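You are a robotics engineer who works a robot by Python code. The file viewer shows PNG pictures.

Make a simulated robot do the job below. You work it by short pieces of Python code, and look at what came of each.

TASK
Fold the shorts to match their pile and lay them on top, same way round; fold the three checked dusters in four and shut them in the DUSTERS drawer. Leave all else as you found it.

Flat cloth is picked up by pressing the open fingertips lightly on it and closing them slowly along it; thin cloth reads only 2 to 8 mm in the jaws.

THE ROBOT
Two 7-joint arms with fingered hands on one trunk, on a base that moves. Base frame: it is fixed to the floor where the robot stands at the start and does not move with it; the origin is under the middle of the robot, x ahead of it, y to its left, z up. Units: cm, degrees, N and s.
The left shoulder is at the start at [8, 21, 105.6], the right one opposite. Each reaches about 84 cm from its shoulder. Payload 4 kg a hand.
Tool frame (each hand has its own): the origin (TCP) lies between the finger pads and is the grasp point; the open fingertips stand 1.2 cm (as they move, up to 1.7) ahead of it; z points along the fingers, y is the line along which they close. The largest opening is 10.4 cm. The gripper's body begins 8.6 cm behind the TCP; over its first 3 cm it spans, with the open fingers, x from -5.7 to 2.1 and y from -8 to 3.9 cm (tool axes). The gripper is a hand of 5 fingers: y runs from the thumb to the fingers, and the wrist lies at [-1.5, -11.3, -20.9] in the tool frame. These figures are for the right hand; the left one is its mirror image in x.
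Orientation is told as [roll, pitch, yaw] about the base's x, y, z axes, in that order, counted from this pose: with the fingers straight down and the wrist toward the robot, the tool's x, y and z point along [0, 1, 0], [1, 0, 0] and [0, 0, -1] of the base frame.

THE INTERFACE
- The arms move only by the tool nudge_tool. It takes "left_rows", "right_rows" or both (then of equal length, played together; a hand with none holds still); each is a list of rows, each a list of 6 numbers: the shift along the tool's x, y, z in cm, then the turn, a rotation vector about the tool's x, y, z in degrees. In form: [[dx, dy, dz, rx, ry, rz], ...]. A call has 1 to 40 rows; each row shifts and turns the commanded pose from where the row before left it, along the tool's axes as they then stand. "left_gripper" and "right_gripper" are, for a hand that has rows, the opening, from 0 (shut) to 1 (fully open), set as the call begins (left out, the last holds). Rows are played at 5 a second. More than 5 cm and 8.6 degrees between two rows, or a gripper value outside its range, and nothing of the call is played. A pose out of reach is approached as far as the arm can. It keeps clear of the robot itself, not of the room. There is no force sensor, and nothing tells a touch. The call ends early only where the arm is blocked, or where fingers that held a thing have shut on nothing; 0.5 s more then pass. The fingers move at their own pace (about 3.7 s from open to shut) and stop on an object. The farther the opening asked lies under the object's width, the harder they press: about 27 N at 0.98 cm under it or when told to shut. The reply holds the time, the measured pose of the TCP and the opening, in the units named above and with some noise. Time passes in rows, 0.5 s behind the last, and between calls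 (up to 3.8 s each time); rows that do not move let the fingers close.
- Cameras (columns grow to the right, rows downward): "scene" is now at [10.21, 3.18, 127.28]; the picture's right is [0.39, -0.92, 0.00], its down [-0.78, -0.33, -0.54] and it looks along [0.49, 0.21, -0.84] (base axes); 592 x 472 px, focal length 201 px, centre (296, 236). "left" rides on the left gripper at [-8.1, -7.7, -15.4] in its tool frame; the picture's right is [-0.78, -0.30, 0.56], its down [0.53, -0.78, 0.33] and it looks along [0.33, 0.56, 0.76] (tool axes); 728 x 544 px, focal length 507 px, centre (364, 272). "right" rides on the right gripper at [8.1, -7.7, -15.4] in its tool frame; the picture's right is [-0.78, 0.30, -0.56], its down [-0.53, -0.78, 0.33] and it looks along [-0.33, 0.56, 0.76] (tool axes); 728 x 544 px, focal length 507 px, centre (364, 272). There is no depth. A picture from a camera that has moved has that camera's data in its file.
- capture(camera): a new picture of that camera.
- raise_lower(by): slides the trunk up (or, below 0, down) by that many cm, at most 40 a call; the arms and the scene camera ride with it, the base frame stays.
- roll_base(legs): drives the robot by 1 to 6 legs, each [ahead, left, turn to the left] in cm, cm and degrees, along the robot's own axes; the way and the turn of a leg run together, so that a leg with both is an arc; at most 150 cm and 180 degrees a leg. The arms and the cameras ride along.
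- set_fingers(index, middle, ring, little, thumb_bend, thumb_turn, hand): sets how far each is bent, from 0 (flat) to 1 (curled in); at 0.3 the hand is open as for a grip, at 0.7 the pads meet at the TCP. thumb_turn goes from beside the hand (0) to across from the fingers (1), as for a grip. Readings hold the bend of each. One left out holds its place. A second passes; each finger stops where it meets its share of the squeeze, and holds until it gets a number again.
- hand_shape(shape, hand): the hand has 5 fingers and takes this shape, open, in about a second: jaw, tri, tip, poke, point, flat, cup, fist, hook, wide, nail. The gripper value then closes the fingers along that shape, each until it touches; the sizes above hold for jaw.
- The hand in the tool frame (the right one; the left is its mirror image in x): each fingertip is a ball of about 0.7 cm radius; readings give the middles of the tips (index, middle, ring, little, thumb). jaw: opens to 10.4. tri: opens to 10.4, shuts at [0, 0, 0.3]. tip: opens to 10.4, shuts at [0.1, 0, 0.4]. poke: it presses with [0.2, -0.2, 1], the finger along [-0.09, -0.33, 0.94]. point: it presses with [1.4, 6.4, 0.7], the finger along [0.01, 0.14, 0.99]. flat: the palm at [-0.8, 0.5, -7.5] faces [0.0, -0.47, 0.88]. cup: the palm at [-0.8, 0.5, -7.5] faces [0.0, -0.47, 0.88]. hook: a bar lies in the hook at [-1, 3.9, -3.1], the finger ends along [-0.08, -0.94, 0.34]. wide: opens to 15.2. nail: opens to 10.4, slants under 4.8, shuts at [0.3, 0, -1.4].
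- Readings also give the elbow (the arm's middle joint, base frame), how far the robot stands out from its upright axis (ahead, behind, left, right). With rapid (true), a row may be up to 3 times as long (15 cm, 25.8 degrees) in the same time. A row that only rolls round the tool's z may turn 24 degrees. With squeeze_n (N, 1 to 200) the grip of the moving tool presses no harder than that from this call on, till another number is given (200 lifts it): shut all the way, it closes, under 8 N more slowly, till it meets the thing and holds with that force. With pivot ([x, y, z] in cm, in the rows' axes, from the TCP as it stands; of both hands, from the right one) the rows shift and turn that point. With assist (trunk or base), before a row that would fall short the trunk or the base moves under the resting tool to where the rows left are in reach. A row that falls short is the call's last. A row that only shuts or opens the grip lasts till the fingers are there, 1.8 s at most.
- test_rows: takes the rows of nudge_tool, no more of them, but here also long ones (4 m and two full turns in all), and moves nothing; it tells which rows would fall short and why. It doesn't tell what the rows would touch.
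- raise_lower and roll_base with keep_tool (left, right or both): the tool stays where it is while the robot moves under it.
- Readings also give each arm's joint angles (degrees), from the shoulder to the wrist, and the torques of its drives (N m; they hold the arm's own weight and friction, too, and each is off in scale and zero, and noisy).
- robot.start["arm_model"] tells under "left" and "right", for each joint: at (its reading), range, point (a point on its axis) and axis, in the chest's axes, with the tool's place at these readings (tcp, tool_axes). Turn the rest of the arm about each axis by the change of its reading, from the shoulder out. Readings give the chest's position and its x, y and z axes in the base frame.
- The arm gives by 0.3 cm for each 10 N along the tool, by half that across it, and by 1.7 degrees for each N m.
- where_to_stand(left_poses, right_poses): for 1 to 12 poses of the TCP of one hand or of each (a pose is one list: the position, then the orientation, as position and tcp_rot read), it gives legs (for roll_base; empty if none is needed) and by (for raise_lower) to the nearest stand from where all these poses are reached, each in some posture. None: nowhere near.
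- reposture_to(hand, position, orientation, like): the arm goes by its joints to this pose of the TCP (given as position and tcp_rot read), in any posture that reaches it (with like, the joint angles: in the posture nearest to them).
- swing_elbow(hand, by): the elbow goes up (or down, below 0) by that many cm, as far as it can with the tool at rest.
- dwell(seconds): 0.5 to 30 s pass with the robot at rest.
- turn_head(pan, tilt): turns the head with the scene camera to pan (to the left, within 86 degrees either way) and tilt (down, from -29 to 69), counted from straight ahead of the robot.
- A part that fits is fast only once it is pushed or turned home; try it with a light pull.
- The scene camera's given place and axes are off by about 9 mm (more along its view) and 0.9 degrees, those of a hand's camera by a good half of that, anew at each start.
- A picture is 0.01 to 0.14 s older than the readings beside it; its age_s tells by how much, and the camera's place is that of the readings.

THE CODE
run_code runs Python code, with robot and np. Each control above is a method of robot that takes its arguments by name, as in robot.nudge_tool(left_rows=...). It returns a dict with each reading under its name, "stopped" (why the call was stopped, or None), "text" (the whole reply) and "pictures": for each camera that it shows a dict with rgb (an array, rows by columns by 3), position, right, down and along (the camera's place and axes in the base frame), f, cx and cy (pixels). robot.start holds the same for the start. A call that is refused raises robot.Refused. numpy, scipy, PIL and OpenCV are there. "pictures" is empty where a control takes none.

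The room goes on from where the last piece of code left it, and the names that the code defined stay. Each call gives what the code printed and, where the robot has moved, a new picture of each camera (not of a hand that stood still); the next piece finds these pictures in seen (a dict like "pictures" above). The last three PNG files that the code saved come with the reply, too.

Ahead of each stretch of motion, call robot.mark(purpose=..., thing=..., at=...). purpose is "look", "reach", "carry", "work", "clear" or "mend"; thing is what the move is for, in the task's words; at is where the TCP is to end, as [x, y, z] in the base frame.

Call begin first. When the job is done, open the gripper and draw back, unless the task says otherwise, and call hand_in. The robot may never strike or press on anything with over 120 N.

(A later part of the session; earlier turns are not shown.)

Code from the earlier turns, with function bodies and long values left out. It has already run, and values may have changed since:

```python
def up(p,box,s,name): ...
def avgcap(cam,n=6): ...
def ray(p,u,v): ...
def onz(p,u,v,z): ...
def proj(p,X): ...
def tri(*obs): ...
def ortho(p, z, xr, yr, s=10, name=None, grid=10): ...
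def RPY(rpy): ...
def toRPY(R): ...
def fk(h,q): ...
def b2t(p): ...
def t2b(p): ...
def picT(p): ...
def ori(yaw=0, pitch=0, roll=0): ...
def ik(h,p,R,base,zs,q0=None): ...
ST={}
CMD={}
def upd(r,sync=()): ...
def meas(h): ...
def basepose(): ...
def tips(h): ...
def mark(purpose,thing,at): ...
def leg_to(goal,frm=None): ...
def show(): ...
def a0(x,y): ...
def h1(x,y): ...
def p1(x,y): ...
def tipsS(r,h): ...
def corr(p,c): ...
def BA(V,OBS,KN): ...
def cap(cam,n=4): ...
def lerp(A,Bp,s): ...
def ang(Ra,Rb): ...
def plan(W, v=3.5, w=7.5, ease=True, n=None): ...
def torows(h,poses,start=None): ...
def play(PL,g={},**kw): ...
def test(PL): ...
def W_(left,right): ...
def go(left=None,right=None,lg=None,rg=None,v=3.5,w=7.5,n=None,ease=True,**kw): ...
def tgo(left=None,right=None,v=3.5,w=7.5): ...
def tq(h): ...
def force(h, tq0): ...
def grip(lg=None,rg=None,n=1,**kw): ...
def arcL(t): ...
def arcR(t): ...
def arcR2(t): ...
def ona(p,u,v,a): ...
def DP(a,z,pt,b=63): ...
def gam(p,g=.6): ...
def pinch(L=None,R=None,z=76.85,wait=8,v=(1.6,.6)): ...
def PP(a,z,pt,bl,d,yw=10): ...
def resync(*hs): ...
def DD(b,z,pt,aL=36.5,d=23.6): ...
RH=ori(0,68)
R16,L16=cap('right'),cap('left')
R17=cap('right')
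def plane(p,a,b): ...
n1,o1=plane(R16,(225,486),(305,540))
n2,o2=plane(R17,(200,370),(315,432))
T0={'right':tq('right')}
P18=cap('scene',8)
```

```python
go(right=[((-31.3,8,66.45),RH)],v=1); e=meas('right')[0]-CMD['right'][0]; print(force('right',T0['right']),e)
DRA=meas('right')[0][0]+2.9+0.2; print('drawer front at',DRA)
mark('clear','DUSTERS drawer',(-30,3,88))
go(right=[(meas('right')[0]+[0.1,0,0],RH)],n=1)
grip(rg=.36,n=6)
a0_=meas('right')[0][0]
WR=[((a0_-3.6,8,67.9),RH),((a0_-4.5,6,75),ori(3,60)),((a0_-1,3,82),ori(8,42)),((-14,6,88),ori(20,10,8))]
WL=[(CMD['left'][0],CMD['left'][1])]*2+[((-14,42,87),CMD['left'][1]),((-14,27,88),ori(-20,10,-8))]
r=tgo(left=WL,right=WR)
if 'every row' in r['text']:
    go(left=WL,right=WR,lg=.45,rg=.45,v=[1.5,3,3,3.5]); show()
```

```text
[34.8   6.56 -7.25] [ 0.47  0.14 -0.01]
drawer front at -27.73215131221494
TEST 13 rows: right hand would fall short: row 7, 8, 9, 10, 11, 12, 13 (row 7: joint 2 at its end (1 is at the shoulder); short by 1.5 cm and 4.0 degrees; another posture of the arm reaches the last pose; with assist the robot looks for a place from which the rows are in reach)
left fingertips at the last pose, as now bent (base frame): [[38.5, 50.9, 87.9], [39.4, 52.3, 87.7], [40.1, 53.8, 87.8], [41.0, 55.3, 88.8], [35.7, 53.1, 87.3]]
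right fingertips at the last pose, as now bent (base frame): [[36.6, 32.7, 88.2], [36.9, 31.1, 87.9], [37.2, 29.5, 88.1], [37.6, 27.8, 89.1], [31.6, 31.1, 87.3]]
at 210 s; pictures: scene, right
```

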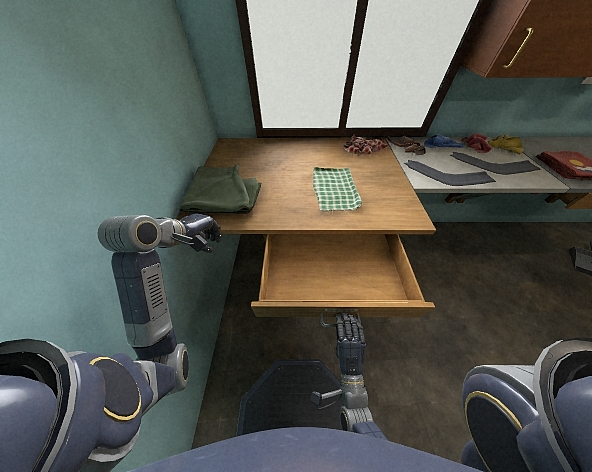

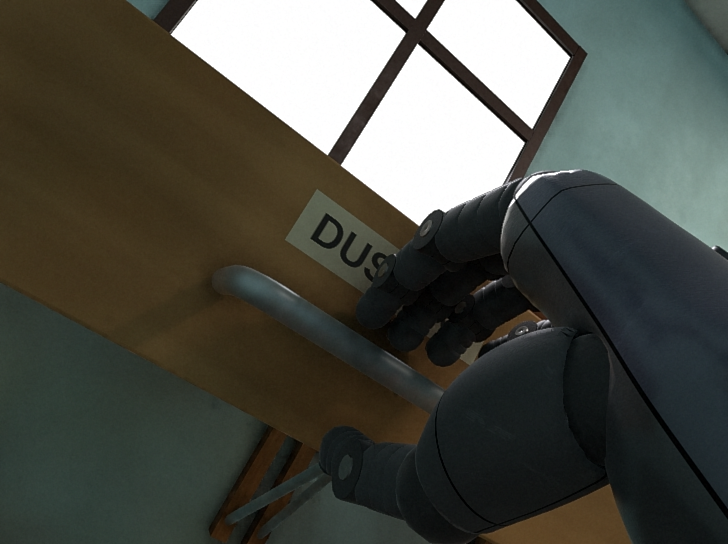

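```python
WR=[((a0_-3.4,8,67.9),ori(0,66)),((a0_-3.8,7,72),ori(3,45)),((a0_-1.5,6,78.5),ori(8,25)),((a0_+6,6,81),ori(14,15,4)),((-14,6,87),ori(20,10,8))]
WL=[(CMD['left'][0],CMD['left'][1])]*2+[((-14,42,87),CMD['left'][1]),((-14,36,87),ori(-18,8,-4)),((-14,27,88),ori(-20,10,-8))]
r=tgo(left=WL,right=WR)
if 'every row' in r['text']:
    go(left=WL,right=WR,lg=.45,rg=.45,v=[1.5,3,3,3,3.5]); show()
```

```text
TEST 14 rows: every row is in reach
left fingertips at the last pose, as now bent (base frame): [[38.5, 50.9, 87.9], [39.4, 52.3, 87.6], [40.1, 53.8, 87.8], [41.0, 55.3, 88.8], [35.7, 53.1, 87.3]]
right fingertips at the last pose, as now bent (base frame): [[36.6, 32.7, 87.1], [36.8, 31.0, 86.9], [37.2, 29.4, 87.1], [37.6, 27.7, 88.1], [31.6, 31.1, 86.2]]
t 214.2 base [-59.93  21.36  -0.4 ] chest z 111.24
left [-13.83  26.94  87.8 ] z [ 0.11 -0.19 -0.98] y [ 0.92 -0.34  0.17] w 4.59 err [ 0.17 -0.06 -0.2 ] q [ 20.  24. -38. 119.  19. -89.  13.] elb [-42.42  47.05  83.2 ]
right [-13.81   5.9   86.95] z [ 0.11  0.19 -0.98] y [0.93 0.34 0.17] w 4.7 err [ 0.19 -0.1  -0.05] q [ -5.  18.  14. 119.  24. -96. -17.] elb [-45.01   1.46  82.1 ]
at 214 s; pictures: scene, right, left
```

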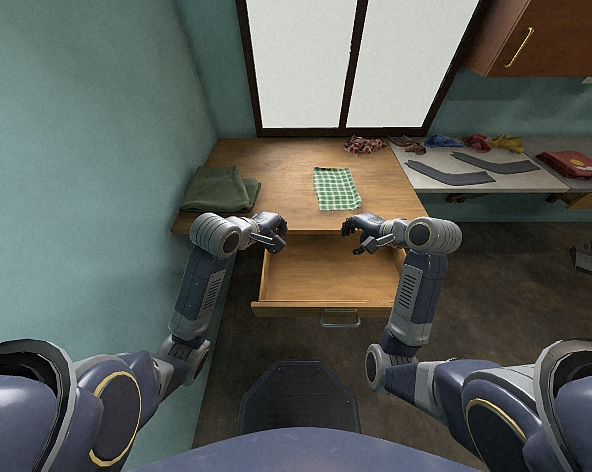

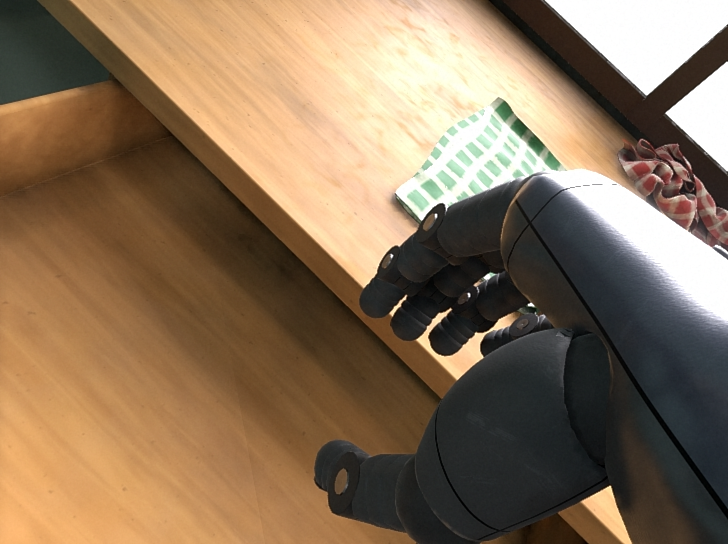

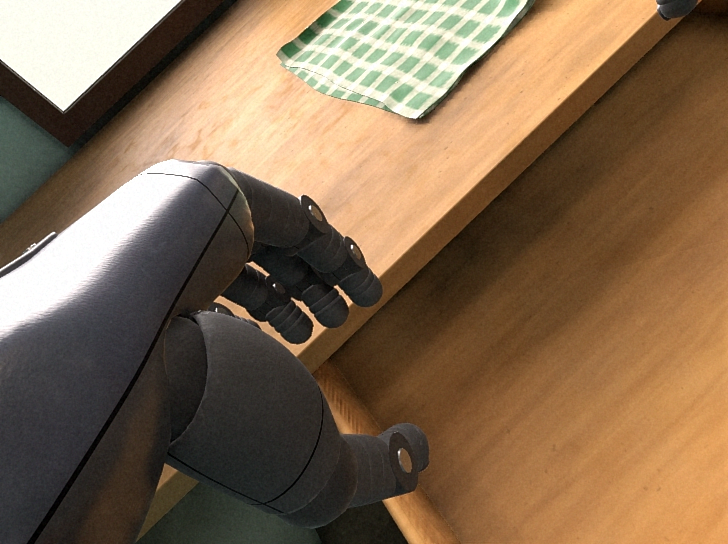

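```python
R18=cap('right'); 
print('side wall foot',[onz(R18,u,v,z) for z in(64.3,65) for u,v in((170,135),(20,190))],'side top',[onz(R18,u,v,72.7) for u,v in((116,83),(0,107))])
mark('reach','green duster',(25,9.8,77.1))
upd(robot.roll_base(legs=[leg_to((-46,5,0))])); resync()
RL,RR=ori(-22,2.5,-8),ori(22,2.5,8)
WL=[((25,9.8,82),RL)]; WR=[((25,-2.8,82),RR)]
r=tgo(left=WL+[((25,9.8,77),RL)],right=WR+[((25,-2.8,77),RR)])
if 'every row' in r['text']:
    go(left=WL,right=WR); show()
```

```text
side wall foot [array([ 8.45, 32.76, 64.3 ]), array([-6.64, 32.87, 64.3 ]), array([ 7.82, 32.3 , 65.  ]), array([-6.99, 32.4 , 65.  ])] side top [array([ 0.8, 33. , 72.7]), array([-7.76, 33.4 , 72.7 ])]
TEST 10 rows: every row is in reach
left fingertips at the last pose, as now bent (base frame): [[75.3, 27.6, 76.9], [76.3, 29.0, 76.7], [77.1, 30.4, 76.8], [78.1, 31.8, 77.8], [70.4, 31.2, 76.6]]
right fingertips at the last pose, as now bent (base frame): [[74.1, 18.6, 76.9], [74.4, 16.9, 76.7], [74.9, 15.4, 76.9], [75.4, 13.7, 77.9], [68.2, 16.6, 76.7]]
t 218.6 base [-46.09   5.38  -0.1 ] chest z 111.24
left [24.96  9.8  82.12] z [-0.01 -0.15 -0.99] y [ 0.93 -0.37  0.05] w 4.59 err [-0.04 -0.    0.12] q [  2.  62. -29.  42.  36. -61.  -4.] elb [-12.78  28.02  95.5 ]
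right [24.95 -2.73 82.01] z [-0.01  0.15 -0.99] y [0.92 0.38 0.04] w 4.7 err [-0.05  0.07  0.01] q [ -7.  58.   7.  44.  14. -67. -19.] elb [-13.92 -12.39  93.8 ]
at 219 s; pictures: scene, right, left
```

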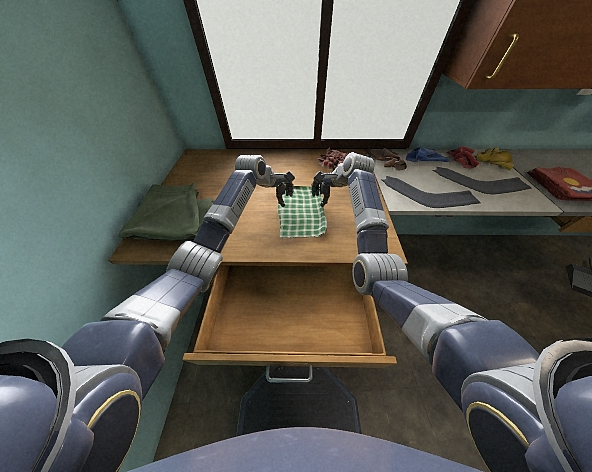

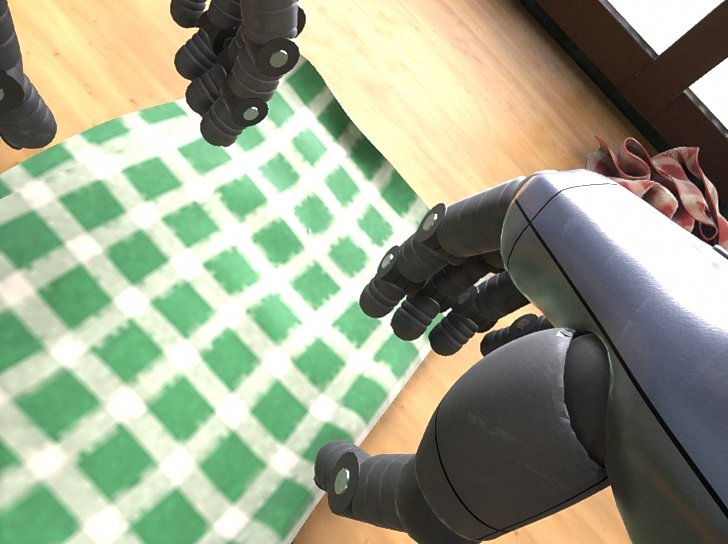

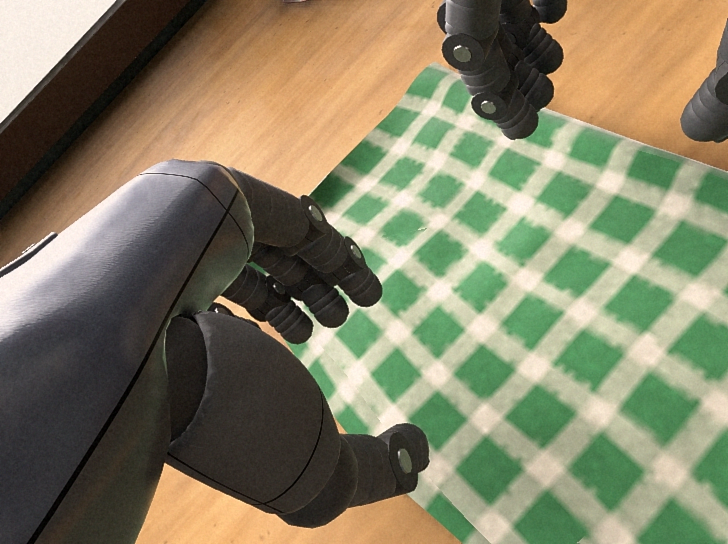

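```python
T0=pinch(L=((25,9.7,77.05),RL),R=((25,-2.7,77.05),RR))
mark('work','green duster',(25,9.7,77.05))
grip(0,0,n=8)
for h in('left','right'): print(ST[h+'_fingertips'],force(h,T0[h]))
```

```text
left press [-1.92  1.71  6.88] tips z [76.65 76.42 76.6  77.54 76.39]
right press [0.17 1.17 5.11] tips z [76.51 76.29 76.46 77.44 76.24]
[[-0.56, -0.12, 0.3], [1.04, -0.41, 0.27], [2.76, -0.12, 0.02], [4.26, 0.17, -1.15], [0.08, -0.49, -0.1]] [ 1.38 -2.3   4.95]
[[0.56, 0.71, 0.39], [-1.08, 0.77, 0.42], [-2.74, 0.13, 0.03], [-4.24, 0.21, -1.17], [-0.01, -0.77, 0.16]] [1.48 3.22 6.17]
at 224 s; pictures: scene, right, left
```

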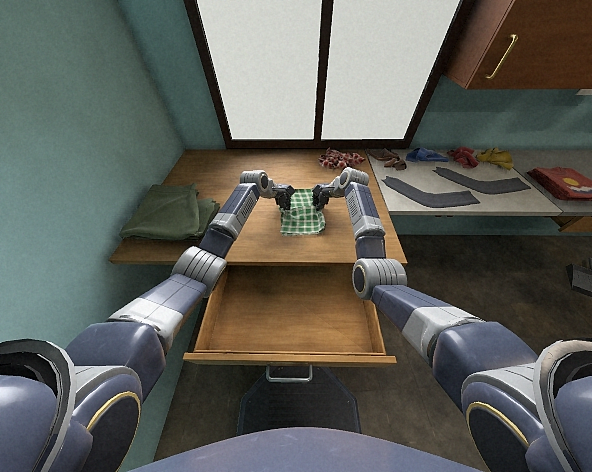

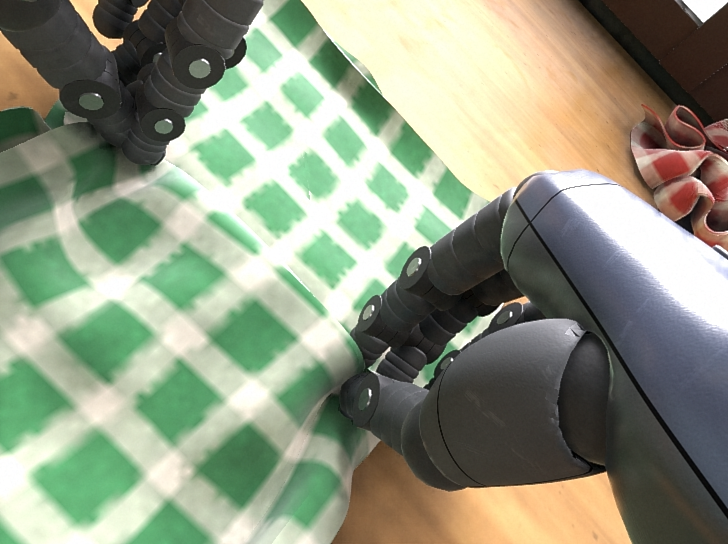

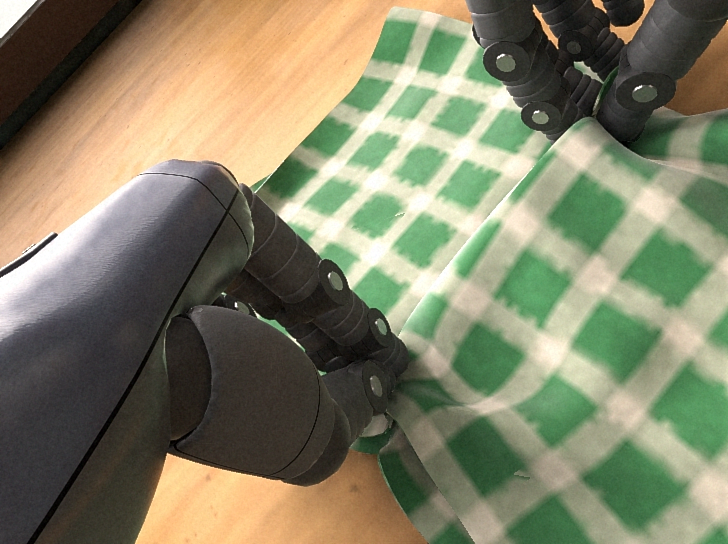

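```python
mark('carry','green duster',(25,9.7,85))
go(left=[((25,9.7,85),RL)],right=[((25,-2.7,85),RR)],v=1.6); show()
P19=cap('scene',8); up(gam(P19,.8),(260,165,345,245),12,'a.png')
```

```text
t 226.6 base [-46.08   5.38  -0.1 ] chest z 111.26
left [24.84  9.76 85.06] z [-0.01 -0.15 -0.99] y [ 0.93 -0.37  0.05] w 0.05 err [-0.16  0.06  0.06] q [  3.  64. -30.  45.  37. -64.  -2.] elb [-12.23  28.4   96.5 ]
right [24.89 -2.62 85.05] z [-0.01  0.15 -0.99] y [0.92 0.38 0.05] w 0.0 err [-0.11  0.08  0.05] q [ -7.  60.   7.  46.  14. -71. -18.] elb [-13.33 -12.31  94.7 ]
at 227 s; pictures: scene, right, left, a.png
```

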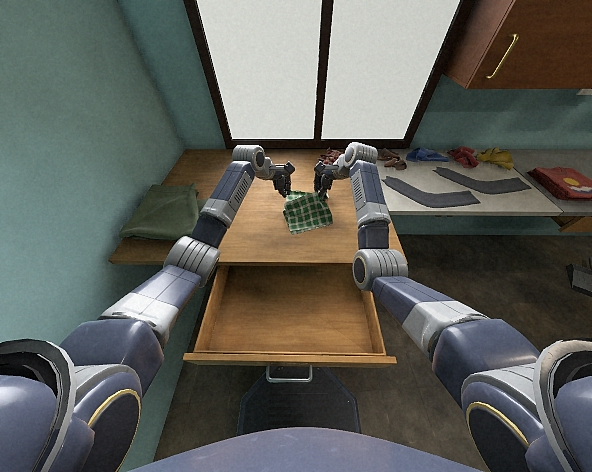

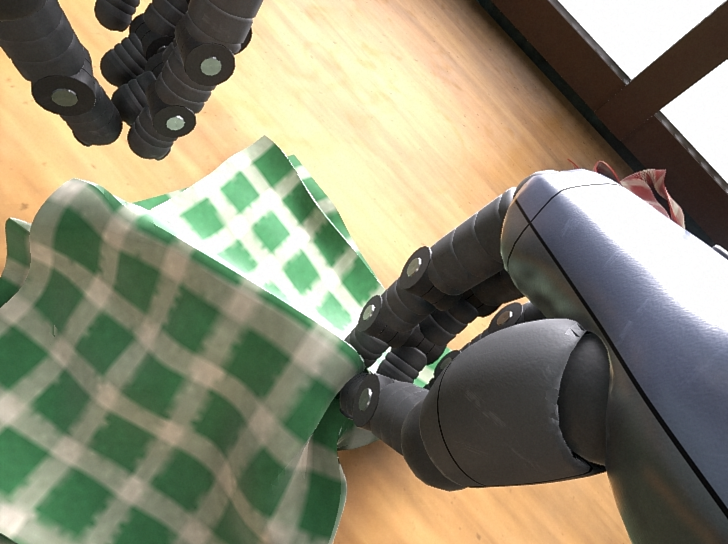

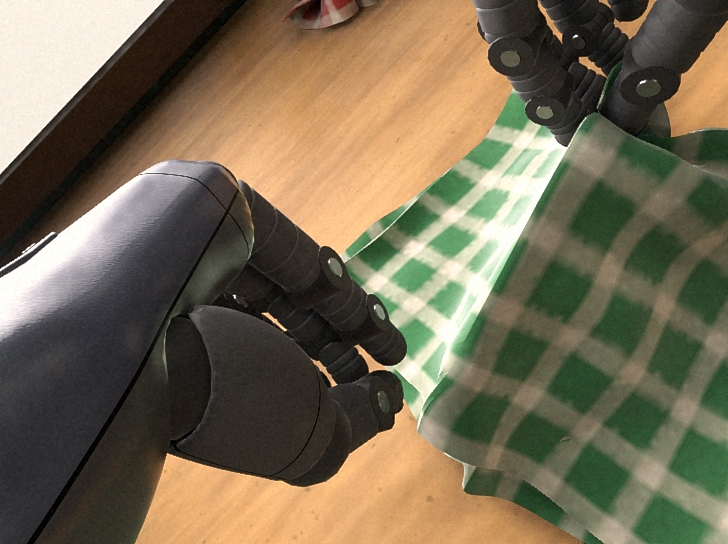

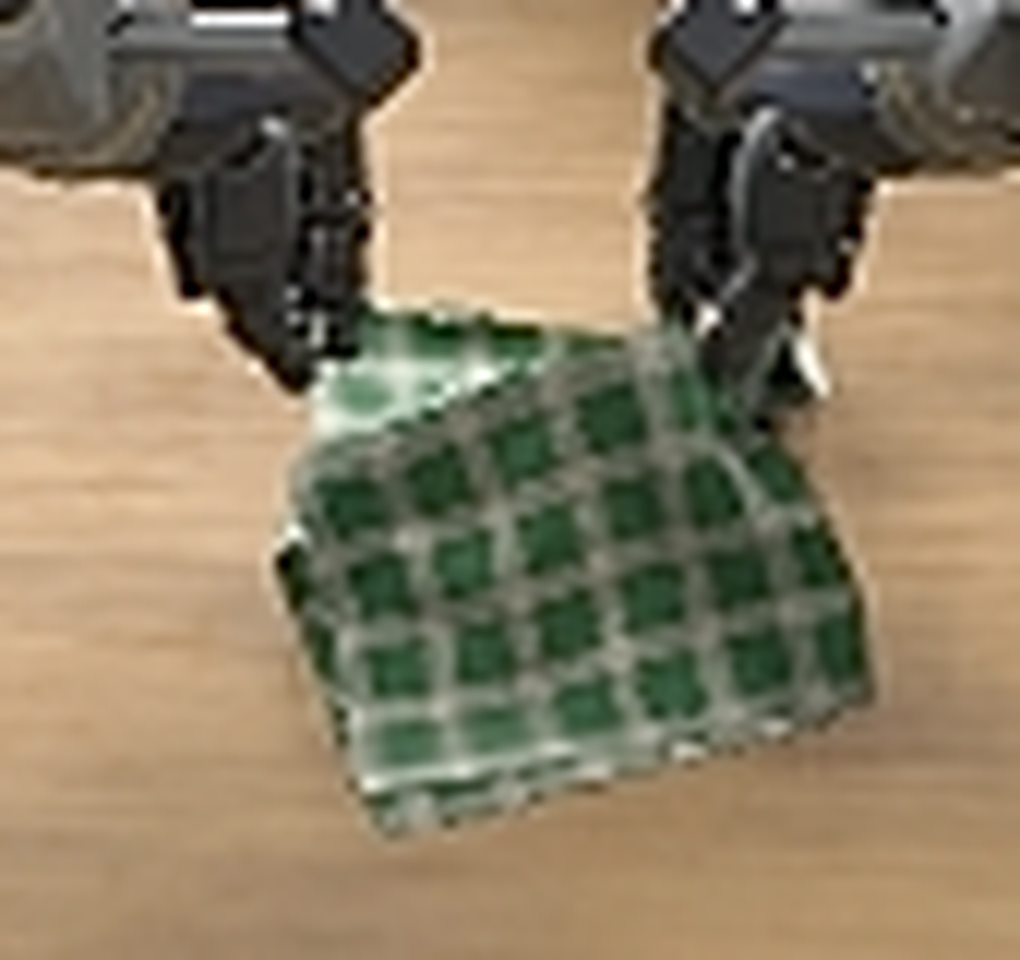

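```python
R19,L19=cap('right'),cap('left')
up(gam(R19,.8),(0,120,400,400),3.3,'a.png'); up(gam(L19,.7),(330,230,660,544),3.5,'b.png')
print('top ridge end',tri((R19,78,181),(L19,419,425)))
print('lower?',tri((R19,8,219),(L19,465,492)))
print('far top corner',tri((R19,266,135),(P19,260+365/12,165+305/12)))
print(proj(L19,tips('left')))
```

```text
top ridge end (array([23.27, 10.53, 81.41]), [0.04, 0.04])
lower? (array([20.79, 11.21, 79.63]), [0.12, 0.12])
far top corner (array([32.  ,  8.58, 81.04]), [0.51, 0.51])
[[384.55 343.34]
 [349.4  367.34]
 [311.96 383.47]
 [260.77 395.3 ]
 [379.27 387.07]]
at 227 s; pictures: a.png, b.png
```

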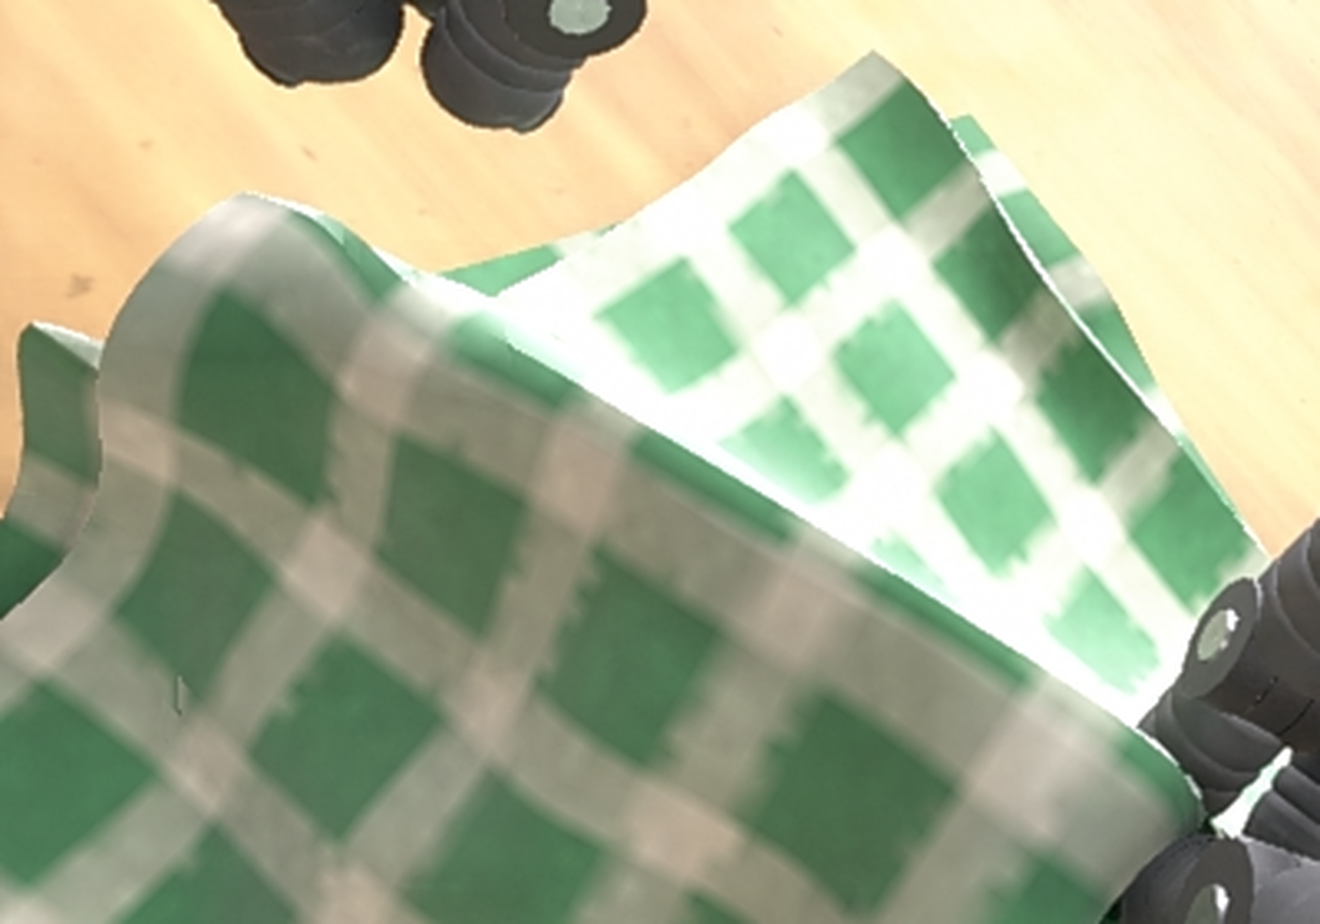

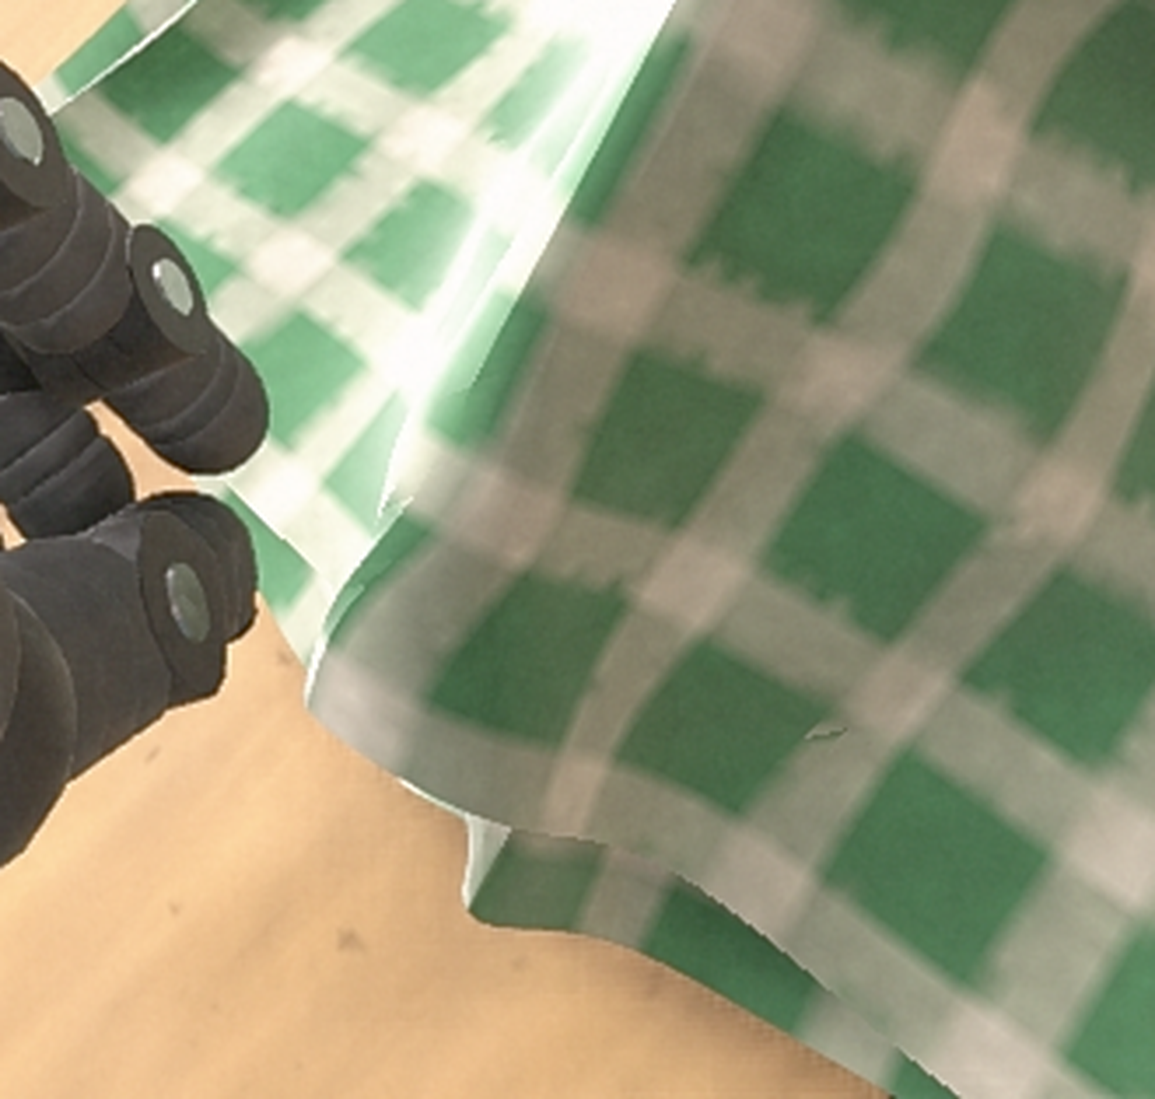

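```python
mark('mend','green duster',(22.7,8.7,78.7))
RL2=ori(-14,0,-8)
go(left=[((23.2,9.2,85),ori(-18,1,-8))],lg=.55,n=7)
go(left=[((22.7,8.7,83),RL2),((22.7,8.7,78.6),RL2)],v=1.5)
La,Ra=cap('left',2),cap('right',2)
up(Ra,(0,0,400,400),2,'a.png')
grip(lg=0,n=10)
print(ST['left_fingertips'])
```

```text
[[-0.71, 0.39, 0.52], [1.36, 0.33, 0.47], [2.73, -0.03, -0.02], [4.16, 0.24, -1.23], [0.09, -1.12, 0.43]]
at 235 s; pictures: scene, left, a.png
```

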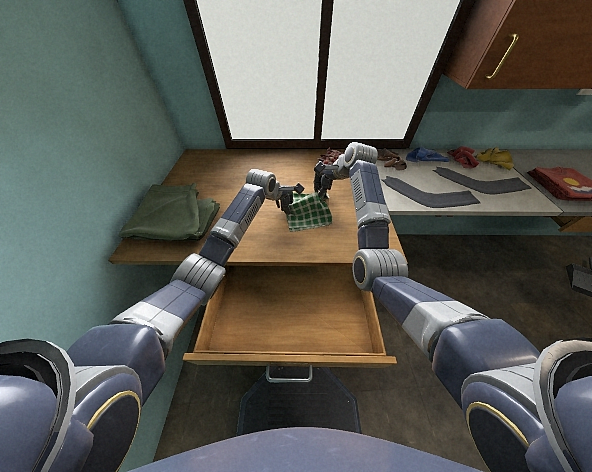

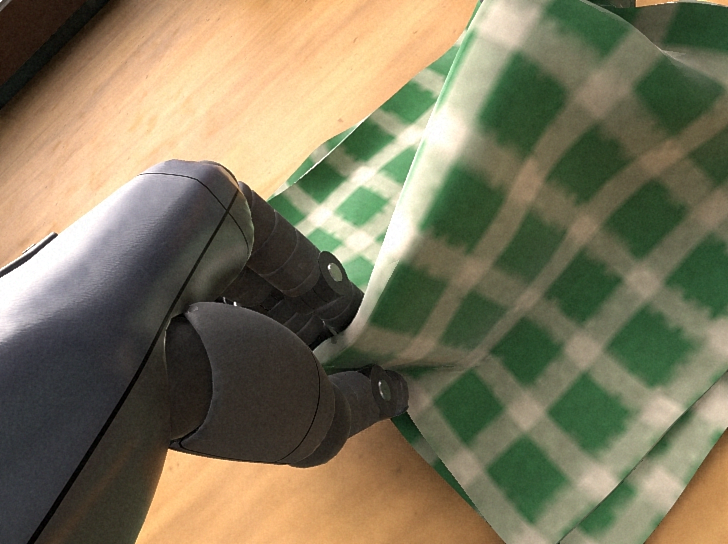

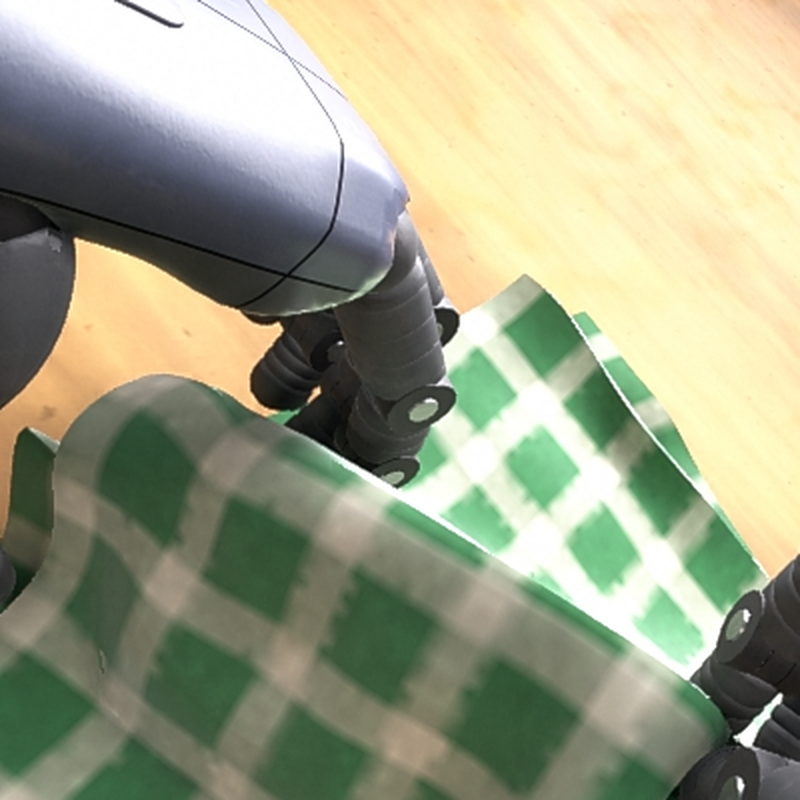

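```python
mark('carry','green duster',(22,9.9,98))
go(left=[((24.5,9.8,84),ori(-22,2.5,-8))],right=[((24.5,-2.7,85.3),RR)],v=1.5)
upd(robot.raise_lower(by=14)); resync(); show()
P20=cap('scene',8); up(gam(P20,.7),(260,165,345,245),12,'a.png')
```

```text
t 238.5 base [-46.08   5.38  -0.1 ] chest z 125.25
left [24.35  9.87 97.85] z [-0.02 -0.14 -0.99] y [ 0.93 -0.37  0.04] w 0.0 err [0. 0. 0.] q [  4.  62. -31.  46.  37. -64.  -2.] elb [-12.7   28.84 109.7 ]
right [24.45 -2.62 99.22] z [-0.01  0.15 -0.99] y [0.92 0.38 0.05] w 0.0 err [0. 0. 0.] q [ -8.  60.   8.  49.  13. -72. -18.] elb [-13.67 -12.05 108.4 ]
at 239 s; pictures: scene, right, left, a.png
```

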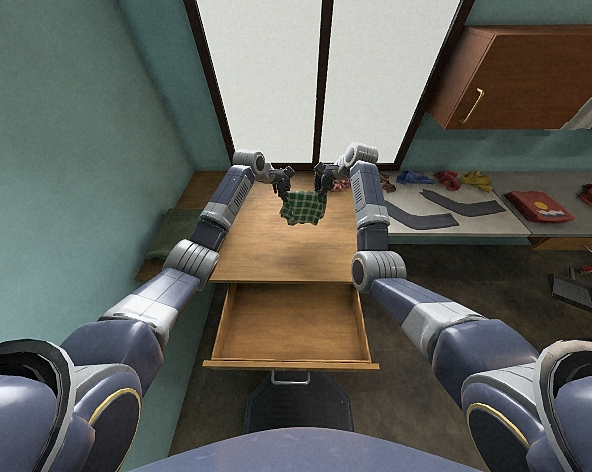

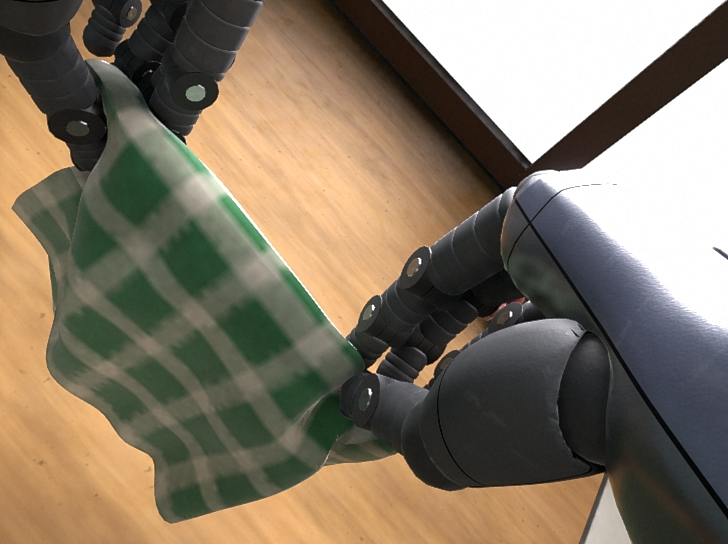

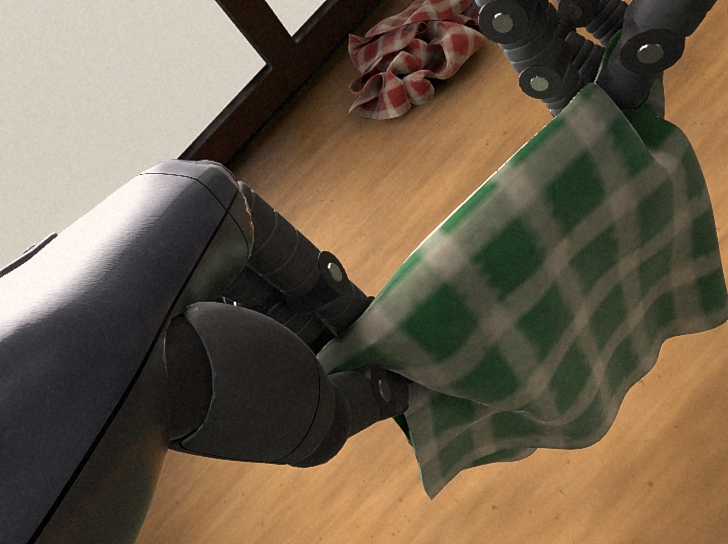

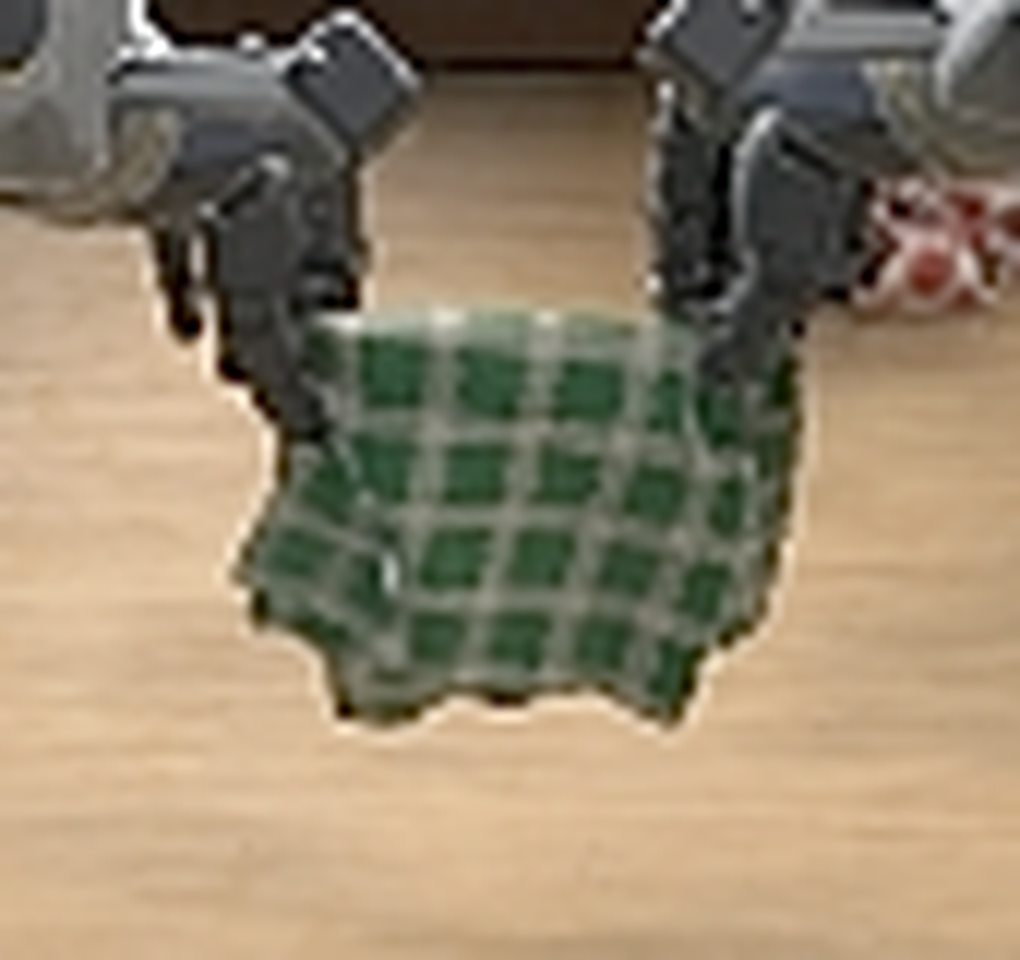

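```python
R20,L20=cap('right'),cap('left')
print('near L',tri((R20,12,206),(L20,431,499)),'near R',tri((R20,168,522),(P20,260+672/12,165+722/12),(L20,728,320)))
mark('carry','green duster',(-20,23,84))
upd(robot.roll_base(legs=[leg_to((-56,16,0))])); resync(); show()
def DQ(a,z,pt,bl=23,d=12.5,dz=1.2): return ((a,bl,z),ori(-22,pt,-8)),((a,bl-d,z+dz),ori(22,pt,8))
pts=[DQ(-8,93,3),DQ(-19,84,3),DQ(-20,79,0),DQ(-16,75,-3),DQ(-8,66.6,-8,dz=0)]
tgo(left=[p[0] for p in pts],right=[p[1] for p in pts])
```

```text
near L (array([21.3 , 12.69, 92.02]), [0.11, 0.11]) near R (array([18.29, -1.95, 88.01]), [0.11, 0.02, 0.13])
t 241.3 base [-56.18  16.33   0.2 ] chest z 125.25
left [14.46 20.84 97.97] z [-0.01 -0.14 -0.99] y [ 0.93 -0.37  0.04] w 0.0 err [0. 0. 0.] q [  3.  62. -31.  46.  37. -64.  -2.] elb [-22.62  39.69 109.8 ]
right [14.48  8.37 99.32] z [-0.01  0.14 -0.99] y [0.92 0.38 0.05] w 0.0 err [0. 0. 0.] q [ -8.  60.   8.  49.  13. -72. -18.] elb [-23.5   -1.09 108.4 ]
TEST 19 rows: every row is in reach
left fingertips at the last pose, as now bent (base frame): [[42.5, 46.6, 66.2], [43.3, 48.4, 65.9], [43.8, 49.8, 66.3], [44.9, 51.1, 67.2], [41.5, 48.0, 66.4]]
right fingertips at the last pose, as now bent (base frame): [[41.2, 36.0, 66.2], [41.5, 34.3, 66.0], [41.3, 32.6, 66.2], [41.9, 30.9, 67.2], [39.9, 35.0, 66.5]]
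at 242 s; pictures: scene, right, left
```

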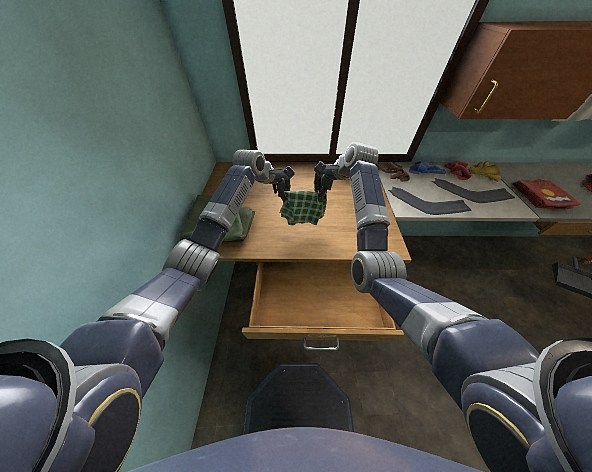

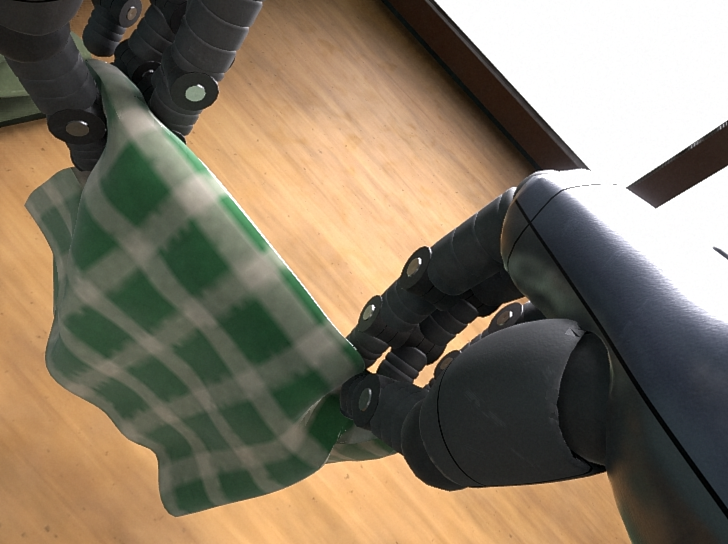

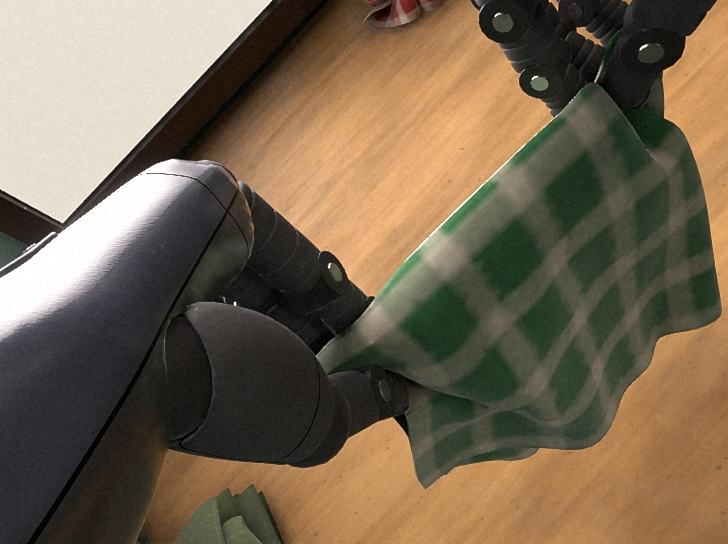

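```python
pts=[DQ(-6,95,8),DQ(-19,85,15)]
r=tgo(left=[p[0] for p in pts],right=[p[1] for p in pts])
if 'every row' in r['text']:
    go(left=[p[0] for p in pts],right=[p[1] for p in pts],v=2.5); show()
    P21=cap('scene',8); up(gam(P21,.7),(230,240,400,370),7,'a.png')
```

```text
TEST 12 rows: every row is in reach
left fingertips at the last pose, as now bent (base frame): [[31.7, 48.2, 84.7], [32.6, 49.9, 84.4], [33.0, 51.4, 84.6], [33.8, 52.8, 85.6], [30.8, 49.6, 84.3]]
right fingertips at the last pose, as now bent (base frame): [[30.5, 37.6, 86.1], [30.8, 36.0, 85.9], [30.6, 34.2, 85.8], [30.9, 32.5, 86.8], [29.2, 36.7, 85.8]]
t 246.9 base [-56.18  16.32   0.2 ] chest z 125.25
left [-19.03  22.93  85.01] z [ 0.19 -0.23 -0.96] y [ 0.9  -0.36  0.26] w 0.0 err [-0.03 -0.07  0.01] q [ 27. -28. -26. 116.  24. -49. -38.] elb [-62.51  30.6   99.5 ]
right [-18.97  10.45  86.21] z [ 0.19  0.23 -0.96] y [0.9  0.36 0.26] w 0.0 err [ 0.03 -0.05  0.01] q [-21. -22.   2. 118.  12. -44.  -5.] elb [-60.42  -9.74  98.2 ]
at 248 s; pictures: scene, right, left, a.png
```

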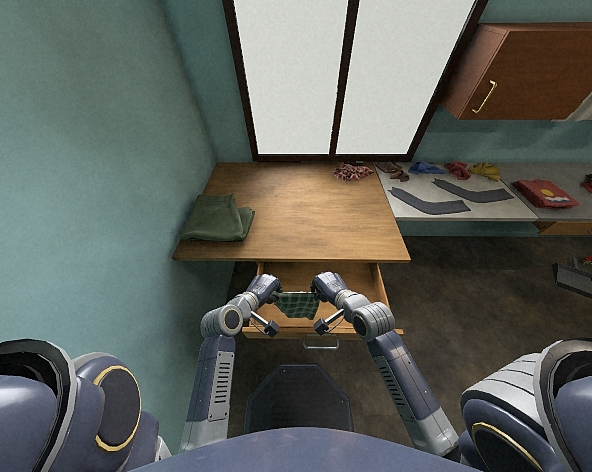

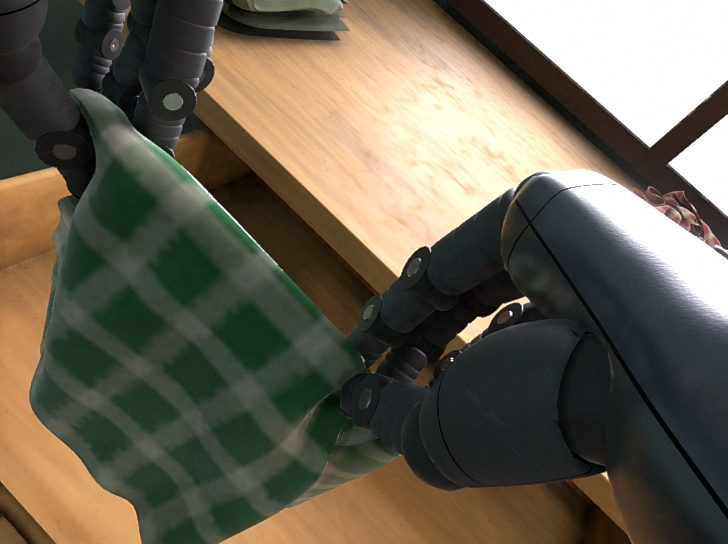

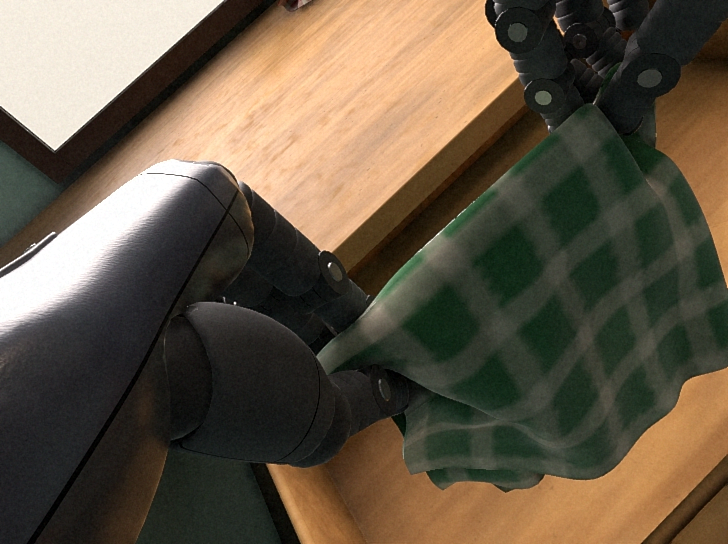

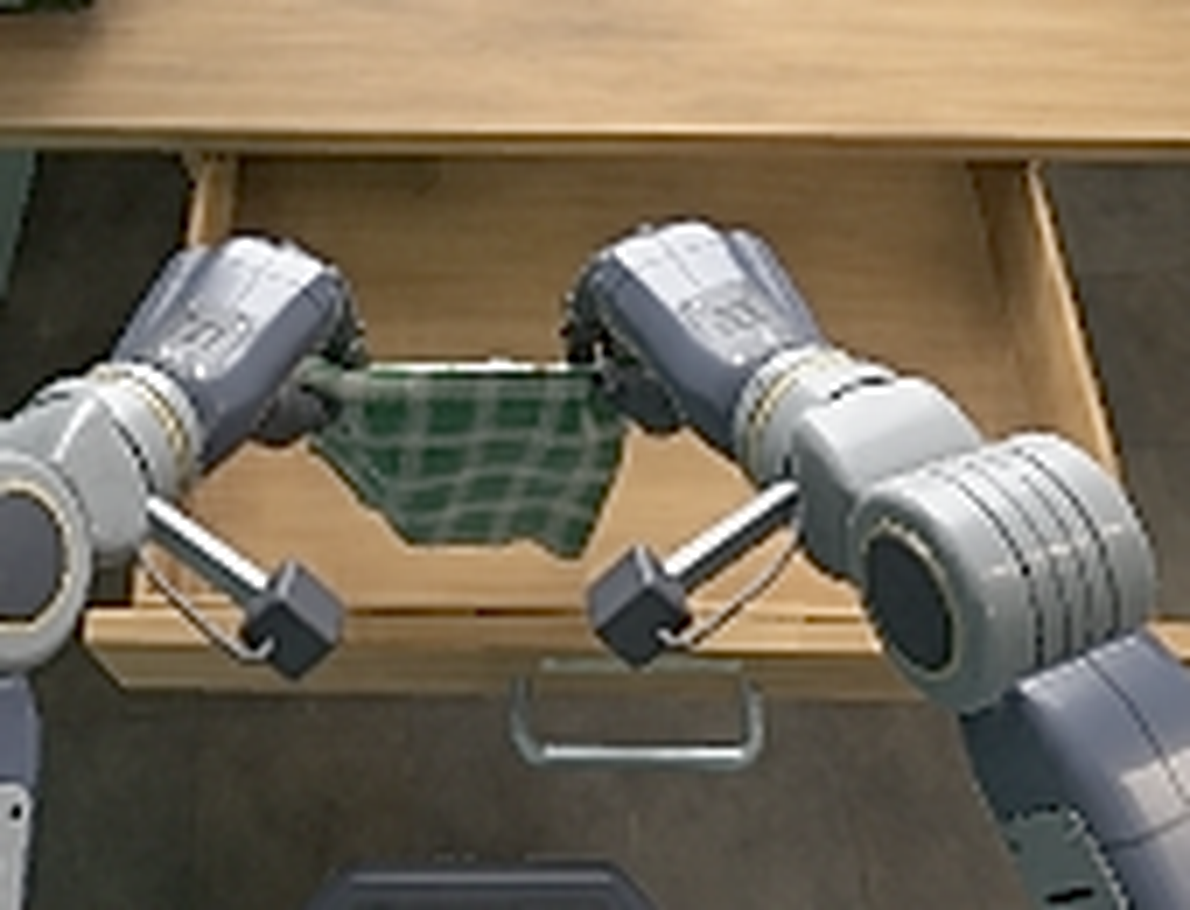

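```python
pts=[DQ(-20.5,80.5,14),DQ(-16.5,75.5,8),DQ(-12,70.5,3,dz=.6),DQ(-8.6,67.3,0,dz=0)]
r=tgo(left=[p[0] for p in pts],right=[p[1] for p in pts])
if 'every row' in r['text']:
    mark('carry','green duster',pts[-1][0][0])
    go(left=[p[0] for p in pts],right=[p[1] for p in pts],v=1.6); show()
    P21=cap('scene',8); up(gam(P21,.7),(230,240,400,370),7,'a.png')
```

```text
TEST 8 rows: every row is in reach
left fingertips at the last pose, as now bent (base frame): [[42.0, 46.7, 66.9], [42.8, 48.5, 66.6], [43.3, 49.9, 67.0], [44.3, 51.2, 67.9], [40.9, 48.1, 66.9]]
right fingertips at the last pose, as now bent (base frame): [[40.7, 36.1, 66.9], [41.0, 34.4, 66.8], [40.8, 32.7, 66.8], [41.3, 31.0, 67.9], [39.4, 35.1, 67.1]]
t 251.2 base [-56.18  16.32   0.2 ] chest z 125.25
left [-8.59 22.94 67.39] z [-0.05 -0.13 -0.99] y [ 0.93 -0.38  0.01] w 0.0 err [ 0.01 -0.06  0.09] q [ 22.   9. -40.  64.  24. -36. -15.] elb [-45.62  39.39  95.4 ]
right [-8.55 10.5  67.33] z [-0.05  0.13 -0.99] y [0.93 0.38 0.01] w 0.0 err [0.05 0.   0.03] q [-19.   8.   7.  64.  20. -37. -20.] elb [-46.21  -4.07  95.3 ]
at 251 s; pictures: scene, right, left, a.png
```

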